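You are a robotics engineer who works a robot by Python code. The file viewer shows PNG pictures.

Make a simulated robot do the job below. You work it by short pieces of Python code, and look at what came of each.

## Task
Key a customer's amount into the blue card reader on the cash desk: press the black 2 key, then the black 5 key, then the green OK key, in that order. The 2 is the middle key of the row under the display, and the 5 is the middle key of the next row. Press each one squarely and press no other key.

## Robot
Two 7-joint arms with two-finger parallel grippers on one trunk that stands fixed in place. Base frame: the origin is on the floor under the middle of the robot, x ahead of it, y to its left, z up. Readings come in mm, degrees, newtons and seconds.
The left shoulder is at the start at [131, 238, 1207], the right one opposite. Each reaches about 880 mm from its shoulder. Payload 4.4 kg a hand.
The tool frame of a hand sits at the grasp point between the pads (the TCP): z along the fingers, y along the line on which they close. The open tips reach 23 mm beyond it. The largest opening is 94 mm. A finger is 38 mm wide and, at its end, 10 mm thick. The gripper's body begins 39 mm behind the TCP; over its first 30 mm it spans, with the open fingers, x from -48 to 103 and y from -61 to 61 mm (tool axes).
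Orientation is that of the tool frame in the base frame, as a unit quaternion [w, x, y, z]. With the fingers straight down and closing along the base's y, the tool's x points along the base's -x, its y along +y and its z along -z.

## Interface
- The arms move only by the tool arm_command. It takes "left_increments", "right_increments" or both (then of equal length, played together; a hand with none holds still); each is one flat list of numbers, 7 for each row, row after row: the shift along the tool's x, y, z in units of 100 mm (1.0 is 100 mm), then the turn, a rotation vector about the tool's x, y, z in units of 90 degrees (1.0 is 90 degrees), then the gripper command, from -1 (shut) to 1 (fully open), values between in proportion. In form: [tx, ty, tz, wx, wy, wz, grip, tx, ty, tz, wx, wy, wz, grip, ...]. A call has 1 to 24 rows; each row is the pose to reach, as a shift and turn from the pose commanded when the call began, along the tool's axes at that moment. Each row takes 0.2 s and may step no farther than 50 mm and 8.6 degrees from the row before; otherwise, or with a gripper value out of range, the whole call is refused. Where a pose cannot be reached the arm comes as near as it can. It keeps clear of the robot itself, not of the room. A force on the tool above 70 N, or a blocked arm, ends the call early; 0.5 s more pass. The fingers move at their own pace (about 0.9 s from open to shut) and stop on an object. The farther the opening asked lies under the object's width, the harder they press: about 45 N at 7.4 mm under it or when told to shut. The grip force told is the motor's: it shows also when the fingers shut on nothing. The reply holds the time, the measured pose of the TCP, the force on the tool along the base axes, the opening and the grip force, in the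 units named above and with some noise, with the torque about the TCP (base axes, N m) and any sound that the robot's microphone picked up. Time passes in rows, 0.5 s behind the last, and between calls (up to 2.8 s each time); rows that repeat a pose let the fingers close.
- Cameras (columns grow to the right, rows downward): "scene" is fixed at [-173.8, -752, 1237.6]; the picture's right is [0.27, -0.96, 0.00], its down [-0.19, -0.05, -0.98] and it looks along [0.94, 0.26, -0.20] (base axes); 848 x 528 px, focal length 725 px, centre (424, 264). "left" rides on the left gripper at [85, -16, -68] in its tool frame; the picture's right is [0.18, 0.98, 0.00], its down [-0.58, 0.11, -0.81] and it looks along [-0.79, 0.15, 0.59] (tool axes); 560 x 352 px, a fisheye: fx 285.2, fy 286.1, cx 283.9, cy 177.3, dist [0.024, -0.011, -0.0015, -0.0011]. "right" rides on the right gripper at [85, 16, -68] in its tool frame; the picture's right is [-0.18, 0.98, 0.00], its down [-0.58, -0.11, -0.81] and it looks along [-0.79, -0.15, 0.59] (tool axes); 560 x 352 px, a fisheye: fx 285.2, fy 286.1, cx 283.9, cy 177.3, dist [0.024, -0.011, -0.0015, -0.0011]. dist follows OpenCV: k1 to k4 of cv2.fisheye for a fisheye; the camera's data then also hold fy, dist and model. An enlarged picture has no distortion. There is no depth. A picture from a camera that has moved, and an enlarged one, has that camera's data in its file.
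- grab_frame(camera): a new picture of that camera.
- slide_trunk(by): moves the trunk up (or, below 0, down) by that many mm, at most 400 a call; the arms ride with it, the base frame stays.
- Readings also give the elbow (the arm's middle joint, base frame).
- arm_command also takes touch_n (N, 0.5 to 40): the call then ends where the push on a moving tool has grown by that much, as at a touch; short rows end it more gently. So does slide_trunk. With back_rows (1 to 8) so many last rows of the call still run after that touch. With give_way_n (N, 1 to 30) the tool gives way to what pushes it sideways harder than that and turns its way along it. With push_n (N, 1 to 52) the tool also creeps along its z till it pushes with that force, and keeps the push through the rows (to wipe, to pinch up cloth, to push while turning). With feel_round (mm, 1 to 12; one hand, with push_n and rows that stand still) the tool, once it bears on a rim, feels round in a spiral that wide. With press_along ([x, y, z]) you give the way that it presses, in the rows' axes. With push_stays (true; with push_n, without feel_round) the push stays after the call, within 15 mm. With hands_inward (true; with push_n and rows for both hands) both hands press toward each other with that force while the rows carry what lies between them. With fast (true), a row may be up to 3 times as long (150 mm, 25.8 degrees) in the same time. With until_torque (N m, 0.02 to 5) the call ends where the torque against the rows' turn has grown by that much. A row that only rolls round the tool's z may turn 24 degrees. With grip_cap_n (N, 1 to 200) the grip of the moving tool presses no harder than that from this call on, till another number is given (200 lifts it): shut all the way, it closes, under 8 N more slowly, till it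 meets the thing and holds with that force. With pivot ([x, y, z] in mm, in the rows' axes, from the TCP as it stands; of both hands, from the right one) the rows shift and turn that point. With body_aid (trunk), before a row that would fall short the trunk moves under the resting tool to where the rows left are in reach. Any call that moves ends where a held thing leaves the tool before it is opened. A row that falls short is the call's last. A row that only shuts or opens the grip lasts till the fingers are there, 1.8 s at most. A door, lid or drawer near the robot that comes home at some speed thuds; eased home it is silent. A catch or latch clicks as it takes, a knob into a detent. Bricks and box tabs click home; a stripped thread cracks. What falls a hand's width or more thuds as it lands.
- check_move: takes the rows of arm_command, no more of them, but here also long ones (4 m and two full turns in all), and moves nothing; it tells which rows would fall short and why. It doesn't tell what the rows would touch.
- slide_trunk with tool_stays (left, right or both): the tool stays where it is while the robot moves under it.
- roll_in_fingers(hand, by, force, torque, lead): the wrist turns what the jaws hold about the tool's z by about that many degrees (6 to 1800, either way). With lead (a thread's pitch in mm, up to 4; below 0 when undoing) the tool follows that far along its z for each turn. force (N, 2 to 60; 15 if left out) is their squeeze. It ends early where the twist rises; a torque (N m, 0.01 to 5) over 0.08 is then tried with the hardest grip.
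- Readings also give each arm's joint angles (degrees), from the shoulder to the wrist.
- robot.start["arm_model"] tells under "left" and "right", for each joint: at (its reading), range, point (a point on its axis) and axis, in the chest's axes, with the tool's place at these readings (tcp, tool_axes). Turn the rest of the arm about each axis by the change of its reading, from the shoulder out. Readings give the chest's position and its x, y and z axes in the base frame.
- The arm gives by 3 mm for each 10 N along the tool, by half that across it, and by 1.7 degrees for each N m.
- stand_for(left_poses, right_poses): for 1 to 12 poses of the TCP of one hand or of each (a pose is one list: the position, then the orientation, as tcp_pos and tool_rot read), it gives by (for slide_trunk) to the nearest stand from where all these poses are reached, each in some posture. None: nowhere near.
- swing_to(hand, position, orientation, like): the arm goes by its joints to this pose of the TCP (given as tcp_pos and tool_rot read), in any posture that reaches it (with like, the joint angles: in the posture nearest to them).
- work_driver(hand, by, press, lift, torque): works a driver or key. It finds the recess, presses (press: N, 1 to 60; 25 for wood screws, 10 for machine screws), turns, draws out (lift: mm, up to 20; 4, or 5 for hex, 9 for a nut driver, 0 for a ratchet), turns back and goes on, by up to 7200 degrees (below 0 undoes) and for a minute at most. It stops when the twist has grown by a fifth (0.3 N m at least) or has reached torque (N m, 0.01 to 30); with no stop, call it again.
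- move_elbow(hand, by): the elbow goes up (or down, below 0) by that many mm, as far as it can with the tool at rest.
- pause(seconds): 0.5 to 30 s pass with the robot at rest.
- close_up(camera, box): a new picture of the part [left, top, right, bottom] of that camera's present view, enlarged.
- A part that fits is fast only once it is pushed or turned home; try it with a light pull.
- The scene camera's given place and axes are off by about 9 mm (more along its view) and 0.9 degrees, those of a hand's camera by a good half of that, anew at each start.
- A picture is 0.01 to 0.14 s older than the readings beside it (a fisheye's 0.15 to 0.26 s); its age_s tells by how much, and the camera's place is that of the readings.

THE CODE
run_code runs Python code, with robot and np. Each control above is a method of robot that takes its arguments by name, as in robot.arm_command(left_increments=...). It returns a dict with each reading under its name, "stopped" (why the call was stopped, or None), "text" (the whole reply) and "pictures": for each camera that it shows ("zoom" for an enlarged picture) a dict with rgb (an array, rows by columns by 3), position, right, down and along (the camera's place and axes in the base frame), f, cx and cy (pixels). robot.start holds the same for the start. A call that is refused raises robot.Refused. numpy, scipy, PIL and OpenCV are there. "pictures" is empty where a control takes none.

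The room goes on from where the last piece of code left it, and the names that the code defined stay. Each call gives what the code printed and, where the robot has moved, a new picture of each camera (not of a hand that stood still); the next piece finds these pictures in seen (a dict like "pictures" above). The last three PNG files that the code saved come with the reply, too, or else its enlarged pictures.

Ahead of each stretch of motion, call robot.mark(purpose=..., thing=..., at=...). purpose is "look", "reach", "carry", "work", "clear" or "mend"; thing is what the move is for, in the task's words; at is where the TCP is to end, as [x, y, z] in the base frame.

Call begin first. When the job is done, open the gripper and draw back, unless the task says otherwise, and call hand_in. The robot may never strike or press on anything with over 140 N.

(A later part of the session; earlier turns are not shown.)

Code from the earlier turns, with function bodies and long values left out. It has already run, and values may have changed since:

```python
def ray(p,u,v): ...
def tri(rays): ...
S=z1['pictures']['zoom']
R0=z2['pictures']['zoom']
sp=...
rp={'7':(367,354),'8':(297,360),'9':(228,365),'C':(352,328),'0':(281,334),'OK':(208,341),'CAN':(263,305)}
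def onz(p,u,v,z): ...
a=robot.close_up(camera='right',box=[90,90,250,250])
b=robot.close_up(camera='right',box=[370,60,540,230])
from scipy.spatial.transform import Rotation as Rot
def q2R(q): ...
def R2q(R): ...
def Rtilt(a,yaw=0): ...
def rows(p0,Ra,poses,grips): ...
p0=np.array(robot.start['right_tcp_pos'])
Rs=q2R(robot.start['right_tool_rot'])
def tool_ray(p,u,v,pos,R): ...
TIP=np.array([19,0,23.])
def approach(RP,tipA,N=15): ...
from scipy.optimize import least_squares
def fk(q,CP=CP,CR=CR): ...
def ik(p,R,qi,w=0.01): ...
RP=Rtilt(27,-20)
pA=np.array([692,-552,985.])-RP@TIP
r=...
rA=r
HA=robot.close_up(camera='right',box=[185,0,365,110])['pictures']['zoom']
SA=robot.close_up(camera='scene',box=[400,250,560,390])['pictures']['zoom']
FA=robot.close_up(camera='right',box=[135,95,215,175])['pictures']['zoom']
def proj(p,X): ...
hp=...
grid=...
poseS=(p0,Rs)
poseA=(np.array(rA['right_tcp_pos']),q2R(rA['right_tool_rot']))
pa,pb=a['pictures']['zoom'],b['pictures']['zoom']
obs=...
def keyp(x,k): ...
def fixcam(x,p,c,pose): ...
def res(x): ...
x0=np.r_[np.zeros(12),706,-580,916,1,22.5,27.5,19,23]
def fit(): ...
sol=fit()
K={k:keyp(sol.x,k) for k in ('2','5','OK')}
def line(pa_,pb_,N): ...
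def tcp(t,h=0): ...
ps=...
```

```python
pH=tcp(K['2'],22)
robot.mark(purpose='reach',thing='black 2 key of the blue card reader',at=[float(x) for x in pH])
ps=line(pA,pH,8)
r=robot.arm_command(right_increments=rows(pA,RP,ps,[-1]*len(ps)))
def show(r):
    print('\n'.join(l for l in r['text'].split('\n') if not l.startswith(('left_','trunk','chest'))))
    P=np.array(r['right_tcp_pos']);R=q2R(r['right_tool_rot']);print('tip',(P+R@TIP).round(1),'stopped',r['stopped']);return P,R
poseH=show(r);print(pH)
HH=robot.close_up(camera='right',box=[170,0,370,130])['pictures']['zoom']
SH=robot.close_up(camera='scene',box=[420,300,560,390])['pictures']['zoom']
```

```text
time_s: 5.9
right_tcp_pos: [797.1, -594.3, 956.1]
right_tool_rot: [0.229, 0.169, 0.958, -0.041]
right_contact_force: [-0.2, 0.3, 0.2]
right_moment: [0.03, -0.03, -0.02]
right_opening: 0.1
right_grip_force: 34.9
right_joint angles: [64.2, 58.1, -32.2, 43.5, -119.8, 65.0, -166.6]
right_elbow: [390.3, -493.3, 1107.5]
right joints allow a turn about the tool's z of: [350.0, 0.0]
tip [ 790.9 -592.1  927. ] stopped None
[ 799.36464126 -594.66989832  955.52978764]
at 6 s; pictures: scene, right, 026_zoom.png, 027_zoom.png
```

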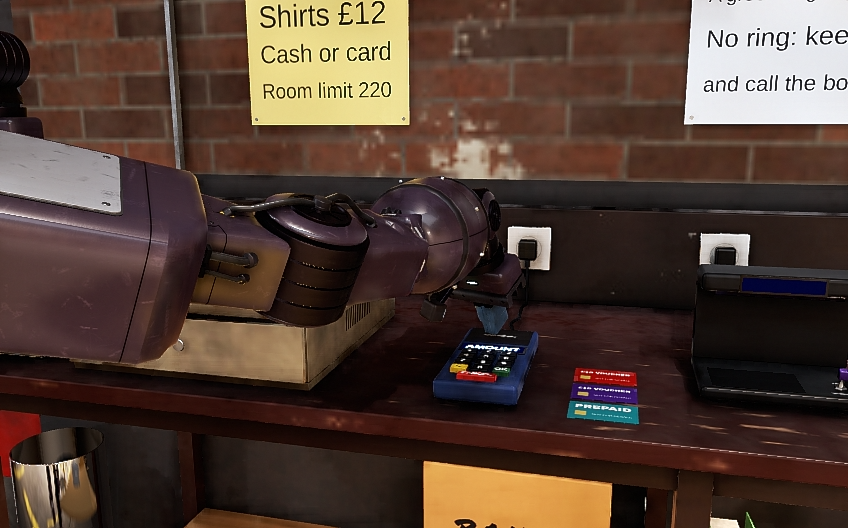

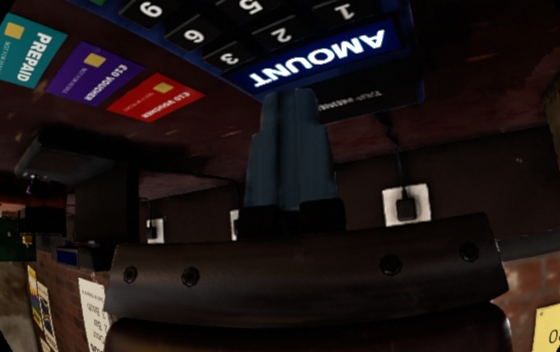

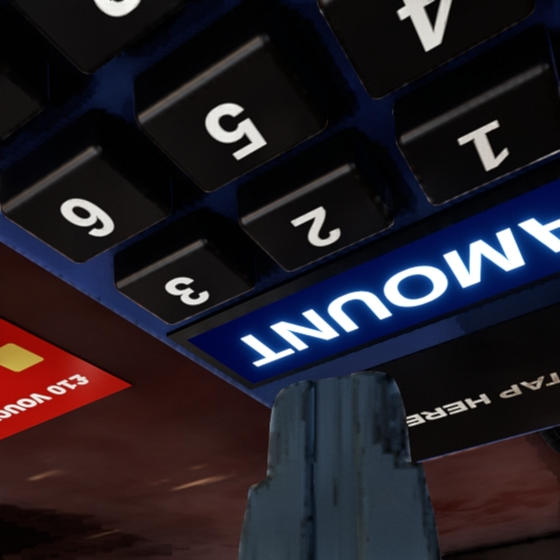

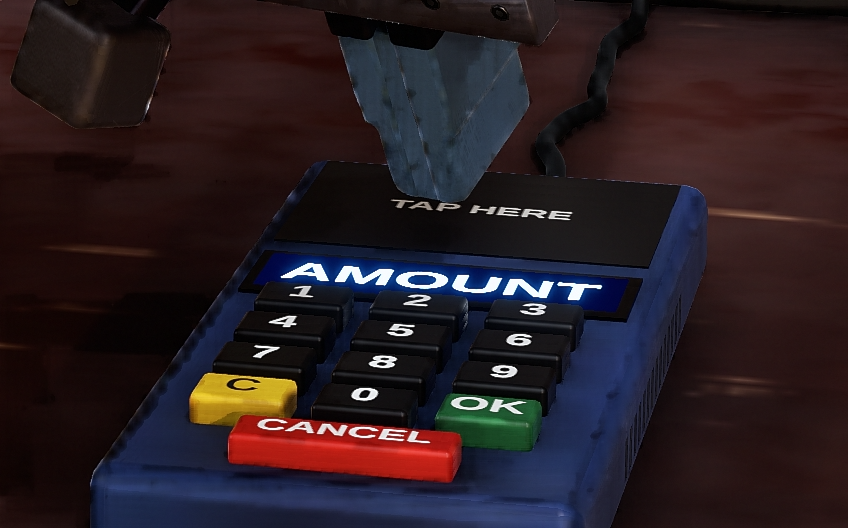

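```python
g=robot.grab_frame(camera='right');print(g['text'],g.keys())
camT=poseA[1].T@(HA['position']-poseA[0]);print(camT)
print('tcp from cam',HH['position']-poseH[1]@camT,g['pictures']['right']['position']-poseH[1]@camT)
hh={'1':(484,146),'2':(316,227),'3':(187,291),'5':(236,132),'6':(88,217)}
obs+=[(HH,'h',poseH,k,hh[k],2.5) for k in hh]
obs+=[(HH,'h',poseH,(1,0),(334,376),3),(SH,'s',poseH,(1,0),(427,198),3)]
sol=fit();print(sol.fun[-28:].round(1))
Hc=fixcam(sol.x,HH,'h',poseH);zk=sol.x[14]
for name,cs in {'5':[(136,120),(266,33),(328,126),(207,193)],'2':[(237,224),(352,163),(393,224),(286,273)]}.items():
    P=np.array([onz(Hc,*uv,zk) for uv in cs]);print(name,P.round(1),P.mean(0).round(1))
HAc=fixcam(sol.x,HA,'h',poseA)
P=np.array([onz(HAc,*uv,zk) for uv in [(44,223),(118,178),(158,223),(91,259)]]);print('OK',P.round(1),P.mean(0).round(1))
Sc=fixcam(sol.x,SH,'s',poseH)
o,d=ray(Sc,100,128);cpos=poseH[0]+poseH[1]@camT;print('camera housing low point',(o+d*((cpos-o)@d)).round(),cpos.round())
```

```text
taken dict_keys(['stopped', 'text', 'taken', 'pictures'])
[ 84.81729559  17.25280661 -66.72208805]
tcp from cam [ 797.4127821  -595.47086919  956.6898728 ] [ 797.4127821  -595.47086919  956.6898728 ]
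[   2.05   -1.59   -3.67   -0.46    0.24   -0.63   -3.13   -5.9     1.58
    0.32    0.27    0.06  722.22 -592.14  903.83    0.08   22.7    27.8
   18.44   22.29]
[4.69 3.68 3.65 0.26 0.19 0.22 0.25 0.25 0.59 0.12 0.07 0.05 0.53 0.37
 0.67 0.18 0.11 0.16 0.16 0.49]
rms 1.15 max 2.91
2 [ 790.3 -592.   903.8]
5 [ 767.6 -592.1  903.8]
OK [ 722.3 -619.9  903.8]
[ 2.7  2.5  1.4  2.3 -0.4  1.8 -1.2  0.6 -1.3  1.9 -0.2 -0.6 -2.1  1.6
  0.3 -0.2 -0.5 -0.8  0.4 -1.  -0.9 -1.7  0.5  0.8  0.7  0.1 -1.1 -1.4]
5 [[ 759.2 -600.9  903.8]
 [ 759.1 -581.   903.8]
 [ 773.6 -581.2  903.8]
 [ 773.6 -601.3  903.8]] [ 766.4 -591.1  903.8]
2 [[ 781.2 -601.6  903.8]
 [ 780.8 -581.3  903.8]
 [ 795.4 -581.4  903.8]
 [ 795.6 -601.8  903.8]] [ 788.3 -591.5  903.8]
OK [[ 714.8 -631.7  903.8]
 [ 714.7 -608.3  903.8]
 [ 729.9 -610.1  903.8]
 [ 729.8 -631.9  903.8]] [ 722.3 -620.5  903.8]
camera housing low point [ 699. -536.  968.] [ 704. -542.  977.]
at 6 s; pictures: none, as the robot has not moved
```

```python
camT=np.array([85,16,-68.])
pS=(R0['position']-Rs@camT,Rs);pAA=(HA['position']-poseA[1]@camT,poseA[1]);pHH=(HH['position']-poseH[1]@camT,poseH[1])
vid={id(poseS):(0,pS),id(poseA):(1,pAA),id(poseH):(2,pHH)}
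def res2(x):
    out=[]
    for p,c,pose,k,uv,sg in obs:
        i,ps_=vid[id(pose)];dv=x[20+3*i:23+3*i]
        X=keyp(x,k) if isinstance(k,str) else ps_[0]+dv+ps_[1]@np.array([k[0]*x[18],k[1],x[19]])
        q=fixcam(x,p,c,ps_)
        if c=='h': q['position']=q['position']+dv
        out+=list((proj(q,X)-uv)/sg)
    return np.r_[out,x[0:3]/7,x[3:6]/0.6,x[6:9]/3.5,x[9:12]/0.4,(x[18]-19)/0.5,(x[19]-23)/0.5,x[20:]/1.0]
s2=least_squares(res2,np.r_[sol.x,np.zeros(9)]);x=s2.x;print(x.round(2),np.sqrt((s2.fun**2).mean()))
tipnow=pHH[0]+x[26:29]+pHH[1]@np.array([x[18],0,x[19]])
K={k:keyp(x,k) for k in ('2','5','OK')}
for k in K: print(k,K[k].round(1),(K[k]-tipnow).round(1))
```

```text
[   0.15    2.75  -12.53   -0.42   -0.2    -0.89   -4.01   -6.14    3.47
   -0.34    0.11    0.24  723.87 -591.45  901.81   -0.29   23.19   27.85
   18.26   22.78    0.55   -0.27    0.98   -0.34   -0.42   -1.64   -0.21
    0.63    0.91] 0.7662168342529662
2 [ 793.4 -591.8  901.8] [  0.7   0.1 -26.2]
5 [ 770.3 -591.7  901.8] [-22.4   0.2 -26.2]
OK [ 723.7 -619.3  901.8] [-69.  -27.4 -26.2]
at 6 s; pictures: none, as the robot has not moved
```

```python
def rel(ds,grip=-1): return rows(np.zeros(3),RP,[(np.array(d,float),RP) for d in ds],[grip]*len(ds))
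robot.mark(purpose='work',thing='black 2 key of the blue card reader',at=[float(v) for v in poseH[0]+[-0.5,0,-29]])
ds=[[-0.5*min(1,-z/15),0,z] for z in (-5,-10,-15,-19,-22,-24,-26,-28,-30,-32,-34,-36)]+[[-0.5,0,-28],[-0.5,0,-19]]
r=robot.arm_command(right_increments=rel(ds),touch_n=6,back_rows=2)
pose2=show(r)
H2=robot.close_up(camera='right',box=[170,0,410,130])['pictures']['zoom']
S2b=robot.close_up(camera='scene',box=[420,300,560,390])['pictures']['zoom']
```

```text
time_s: 9.6
right_tcp_pos: [798.4, -595.1, 943.5]
right_tool_rot: [0.229, 0.169, 0.958, -0.042]
right_contact_force: [0.2, 0.2, 0.1]
right_moment: [-0.03, 0.03, 0.01]
right_opening: 0.1
right_grip_force: 34.8
right_joint angles: [64.1, 57.5, -33.2, 42.1, -119.4, 63.4, -166.9]
right_elbow: [390.7, -491.7, 1105.6]
right joints allow a turn about the tool's z of: [350.0, 0.0]
a touch in row 12; it went on from row 13
heard: click
tip [ 792.2 -592.9  914.4] stopped None
at 10 s; pictures: scene, right, 031_zoom.png, 032_zoom.png
```

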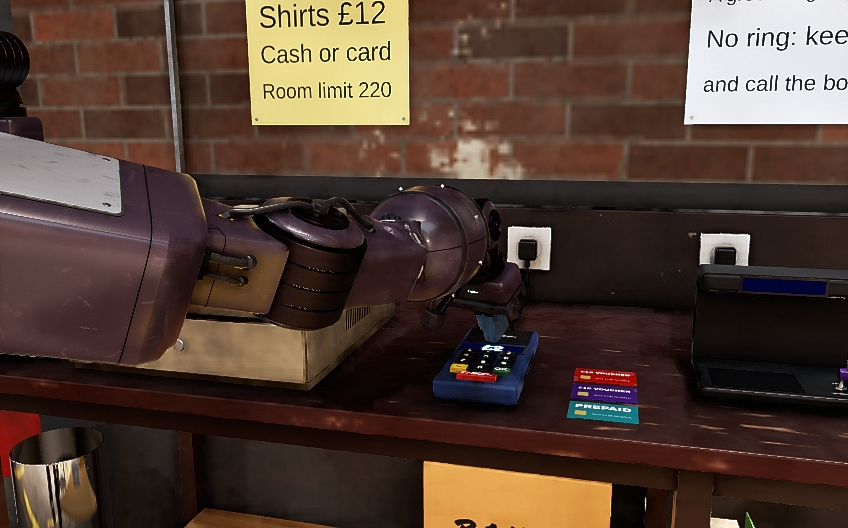

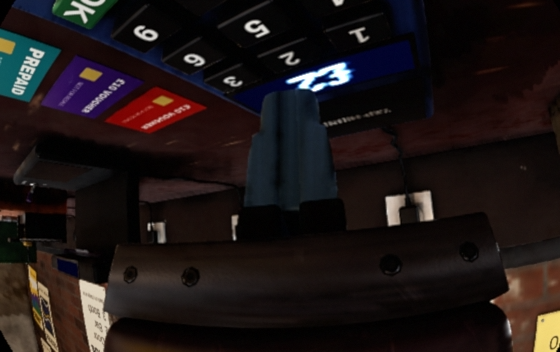

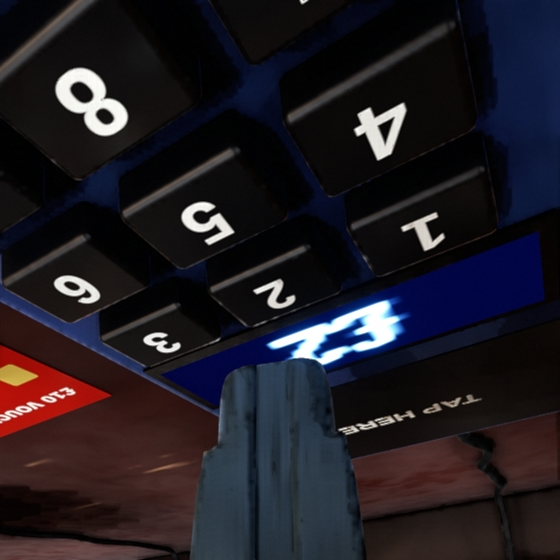

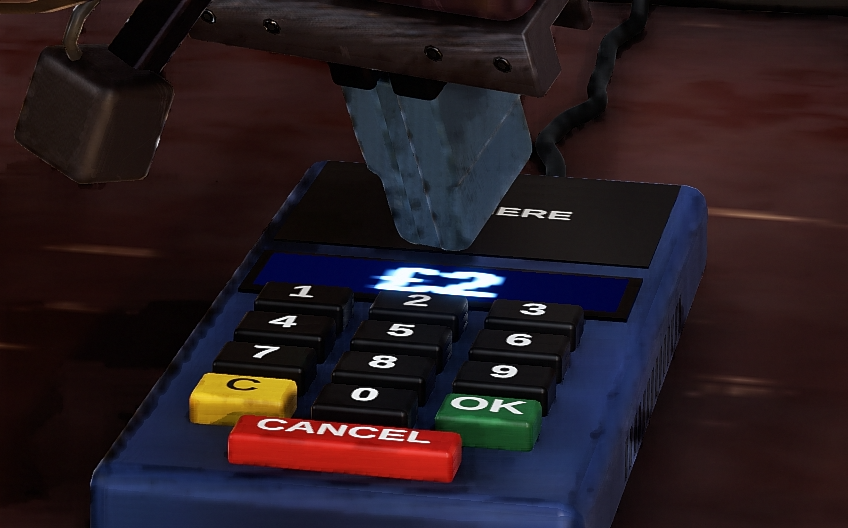

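```python
def addview(pic,pose,pts):
    global x
    i=len(vid);ps_=(pic['position']-pose[1]@camT,pose[1]);vid[id(pose)]=(i,ps_)
    obs.extend([(pic,'h',pose,k,pts[k],2.5) for k in pts])
    s=least_squares(res2,np.r_[x,np.zeros(3)]);x=s.x;print(x.round(2),np.sqrt((s.fun**2).mean()))
    t=ps_[0]+x[20+3*i:23+3*i]+ps_[1]@np.array([x[18],0,x[19]])
    D={k:keyp(x,k)-t for k in ('2','5','OK')}
    for k in D: print(k,keyp(x,k).round(1),D[k].round(1))
    return D
D=addview(H2,pose2,{'1':(423,232),'2':(274,295),'3':(162,343),'4':(381,132),'5':(208,223),'6':(77,290),'8':(92,102),(1,0):(276,362)})
```

```text
[   0.98    2.82  -12.78   -0.41   -0.22   -0.87   -4.01   -6.36    3.62
   -0.38    0.06    0.21  723.71 -591.25  902.33   -0.28   23.16   27.82
   18.23   22.76    0.55   -0.44    1.07   -0.43   -0.26   -1.38   -0.32
    0.87    1.26    0.18   -0.23   -0.69] 0.7511083555961183
2 [ 793.2 -591.6  902.3] [  0.    2.3 -13. ]
5 [ 770.  -591.5  902.3] [-23.1   2.4 -13. ]
OK [ 723.6 -619.1  902.3] [-69.6 -25.2 -13. ]
at 10 s; pictures: none, as the robot has not moved
```

```python
robot.mark(purpose='work',thing='black 5 key of the blue card reader',at=[float(v) for v in pose2[0]+[-24,2,-17]])
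ds=[[-4,0.3,0],[-9,0.8,0],[-14,1.2,0],[-18.5,1.6,-1],[-22,1.9,-3],[-24,2,-6.5]]+[[-24,2,z] for z in (-10,-13,-15,-17,-19,-21,-23,-25)]+[[-24,2,-17],[-24,2,-7]]
r=robot.arm_command(right_increments=rel(ds),touch_n=6,back_rows=2)
pose5=show(r)
H5=robot.close_up(camera='right',box=[110,0,410,130])['pictures']['zoom']
S5=robot.close_up(camera='scene',box=[420,300,560,390])['pictures']['zoom']
```

```text
time_s: 13.4
right_tcp_pos: [774.1, -592.3, 944.5]
right_tool_rot: [0.229, 0.169, 0.958, -0.041]
right_contact_force: [1.7, -0.2, 0.1]
right_moment: [-0.01, 0.04, -0.02]
right_opening: 0.1
right_grip_force: 34.9
right_joint angles: [58.7, 61.9, -32.9, 52.7, -118.3, 64.4, -161.5]
right_elbow: [361.5, -517.1, 1099.3]
right joints allow a turn about the tool's z of: [350.0, -10.0]
a touch in row 13; it went on from row 15
heard: click
tip [ 767.9 -590.1  915.4] stopped None
at 13 s; pictures: scene, right, 035_zoom.png, 036_zoom.png
```

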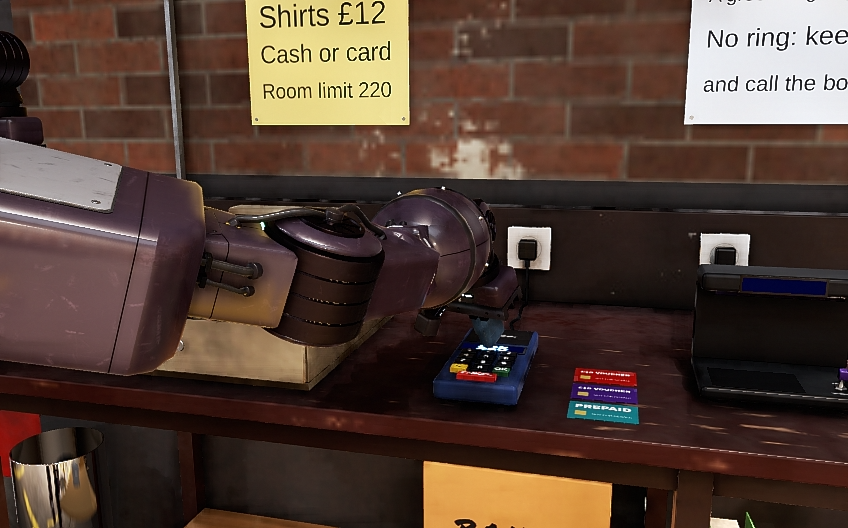

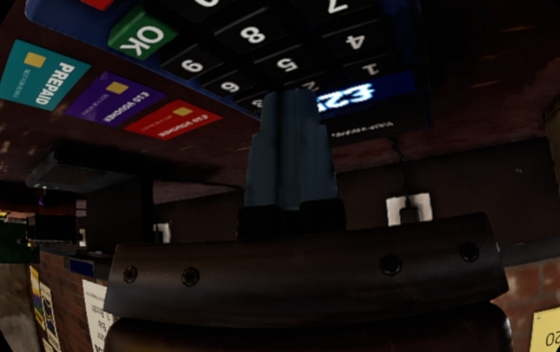

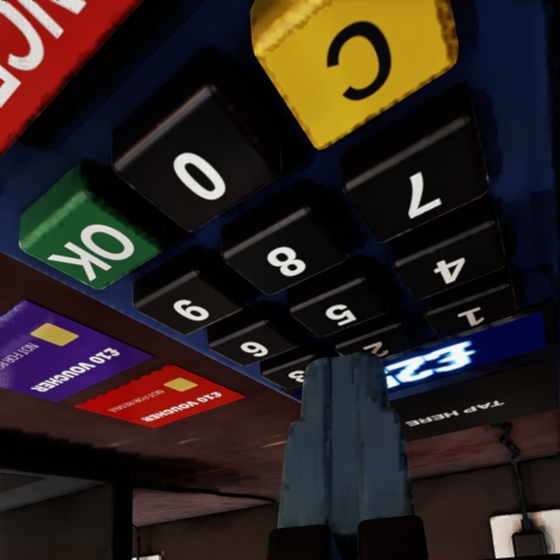

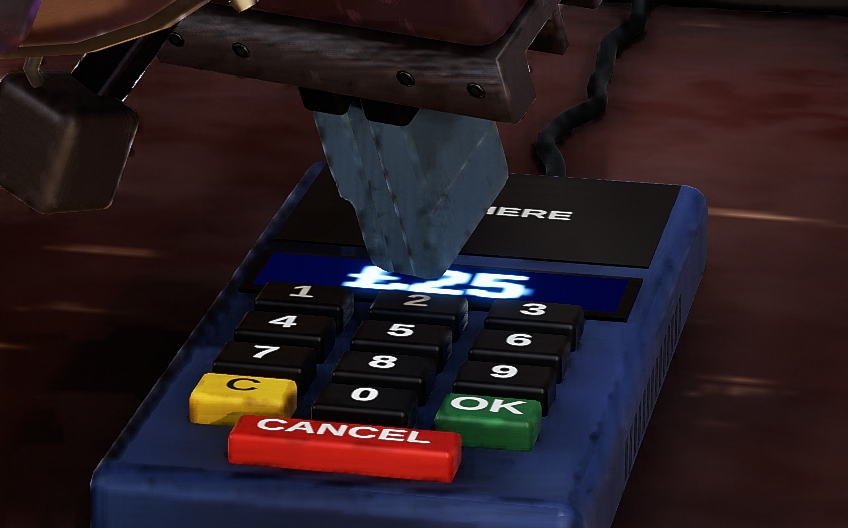

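```python
D=addview(H5,pose5,{'1':(470,317),'4':(449,271),'5':(341,315),'6':(254,349),'7':(421,196),'8':(286,262),'9':(191,310),'0':(200,176),'C':(358,61),'OK':(95,252)})
print(pose5[0],vid[id(pose5)][1][0])
```

```text
[   1.95    3.19  -13.22   -0.39   -0.27   -0.87   -3.87   -6.51    3.74
   -0.43   -0.03    0.18  723.77 -590.79  903.2    -0.28   23.17   27.8
   18.24   22.75    0.6    -0.45    1.19   -0.32    0.06   -0.79   -0.1
    1.27    1.97    0.4     0.19    0.05   -0.63   -1.13   -2.14] 0.7535919341253341
2 [ 793.3 -591.1  903.2] [ 23.5   0.2 -11. ]
5 [ 770.1 -591.   903.2] [  0.3   0.4 -11. ]
OK [ 723.6 -618.6  903.2] [-46.2 -27.2 -11. ]
[ 774.1 -592.3  944.5] [ 776.03764797 -592.24871972  944.93143935]
at 13 s; pictures: none, as the robot has not moved
```

```python
dx,dy=-46.7,-27.4
robot.mark(purpose='work',thing='green OK key of the blue card reader',at=[float(v) for v in pose5[0]+[dx,dy,-18]])
ds=[[dx*s,dy*s,z] for s,z in [(.08,0),(.17,0),(.26,0),(.35,0),(.44,0),(.53,0),(.62,0),(.71,0),(.80,-0.5),(.885,-1.7),(.96,-4),(1,-7.5)]]
ds+=[[dx,dy,z] for z in (-11,-14,-16,-18,-20,-22,-24,-26)]+[[dx,dy,-18],[dx,dy,-6]]
r=robot.arm_command(right_increments=rel(ds),touch_n=6,back_rows=2)
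poseO=show(r)
SO=robot.close_up(camera='scene',box=[420,300,560,390])['pictures']['zoom']
HO=robot.close_up(camera='right',box=[200,20,460,150])['pictures']['zoom']
```

```text
time_s: 18.6
right_tcp_pos: [729.8, -618.7, 946.2]
right_tool_rot: [0.229, 0.169, 0.958, -0.041]
right_contact_force: [-0.8, -0.6, -0.2]
right_moment: [-0.01, 0.01, 0.0]
right_opening: 0.1
right_grip_force: 34.6
right_joint angles: [50.9, 69.0, -31.0, 62.0, -114.3, 63.6, -159.6]
right_elbow: [317.3, -553.8, 1109.0]
right joints allow a turn about the tool's z of: [350.0, -10.0]
a touch in row 19; it went on from row 21
heard: click
tip [ 723.6 -616.5  917.1] stopped None
at 19 s; pictures: scene, right, 039_zoom.png, 040_zoom.png
```

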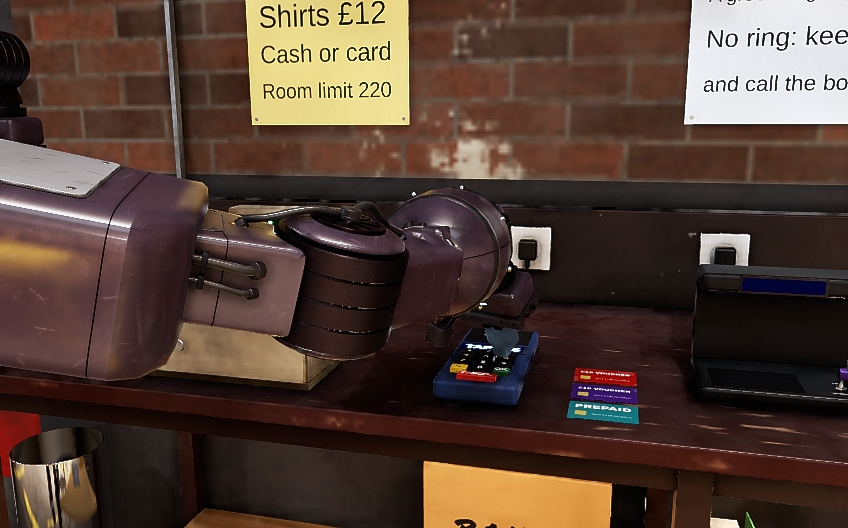

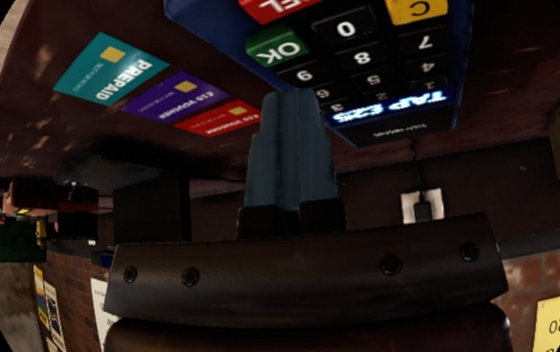

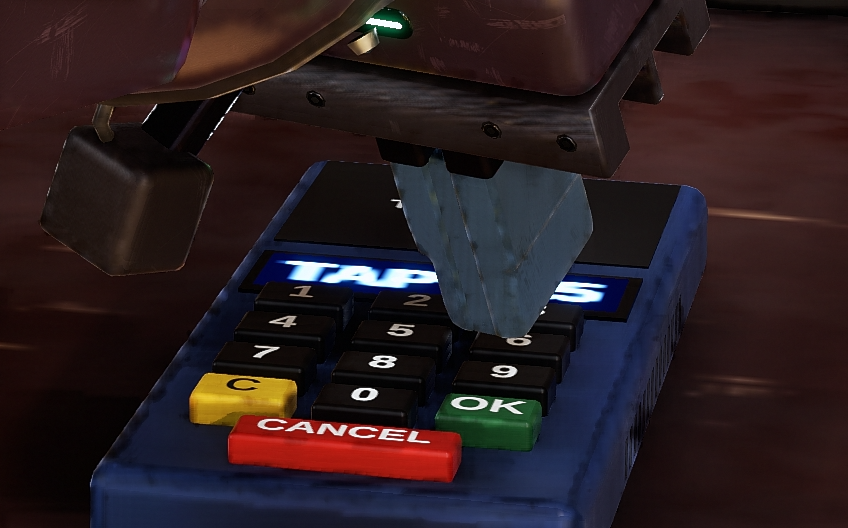

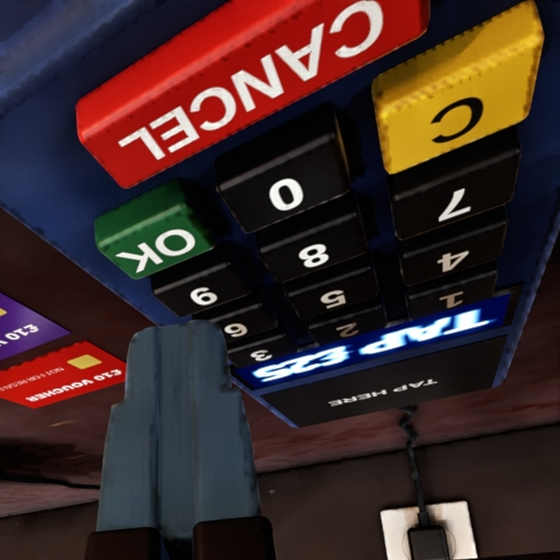

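```python
pE=poseO[0]+[-90,35,115]
ps=line(poseO[0],pE,8);inc=rows(poseO[0],RP,ps,[-1]+[1]*7)
ck=robot.check_move(right_increments=inc)['text'];print(ck)
if 'every row is in reach' in ck:
    robot.mark(purpose='clear',thing='blue card reader',at=[float(v) for v in pE])
    r=robot.arm_command(right_increments=inc);show(r)
    robot.close_up(camera='scene',box=[420,315,560,415])
```

```text
every row is in reach
time_s: 20.7
right_tcp_pos: [639.5, -584.6, 1063.1]
right_tool_rot: [0.23, 0.169, 0.958, -0.04]
right_contact_force: [0.9, -0.4, -0.1]
right_moment: [0.07, 0.01, 0.01]
right_opening: 94.0
right_grip_force: 0.1
right_joint angles: [38.4, 88.8, -21.7, 91.1, -104.9, 70.0, -144.9]
right_elbow: [222.5, -603.8, 1192.6]
right joints allow a turn about the tool's z of: [350.0, -20.0]
tip [ 633.4 -582.3 1034. ] stopped None
at 21 s; pictures: scene, right, 044_zoom.png
```

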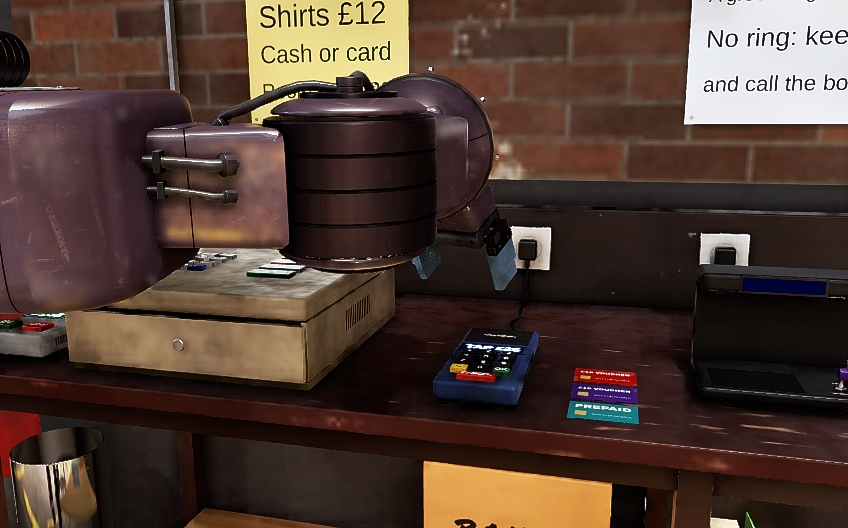

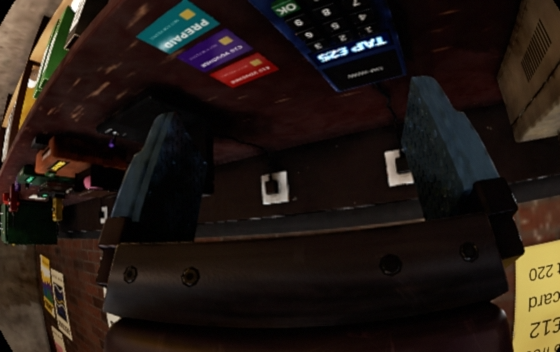

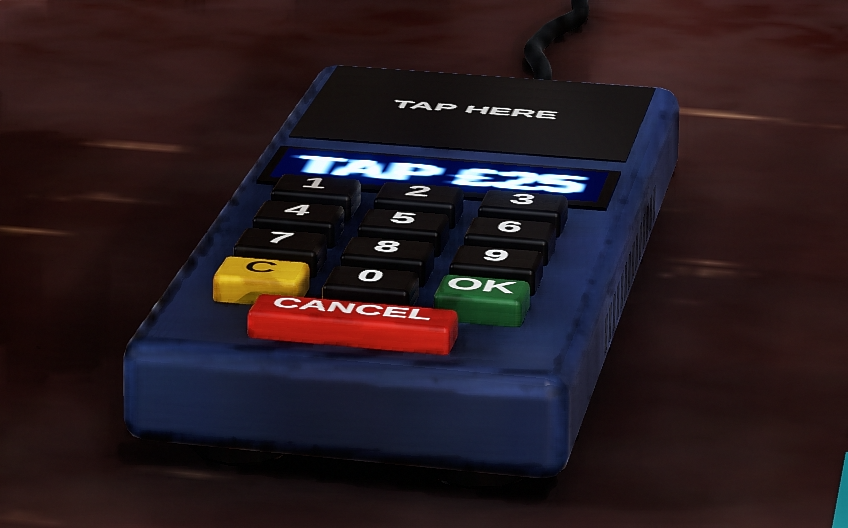

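Request:
hand_in()

```text
Handed in.
```

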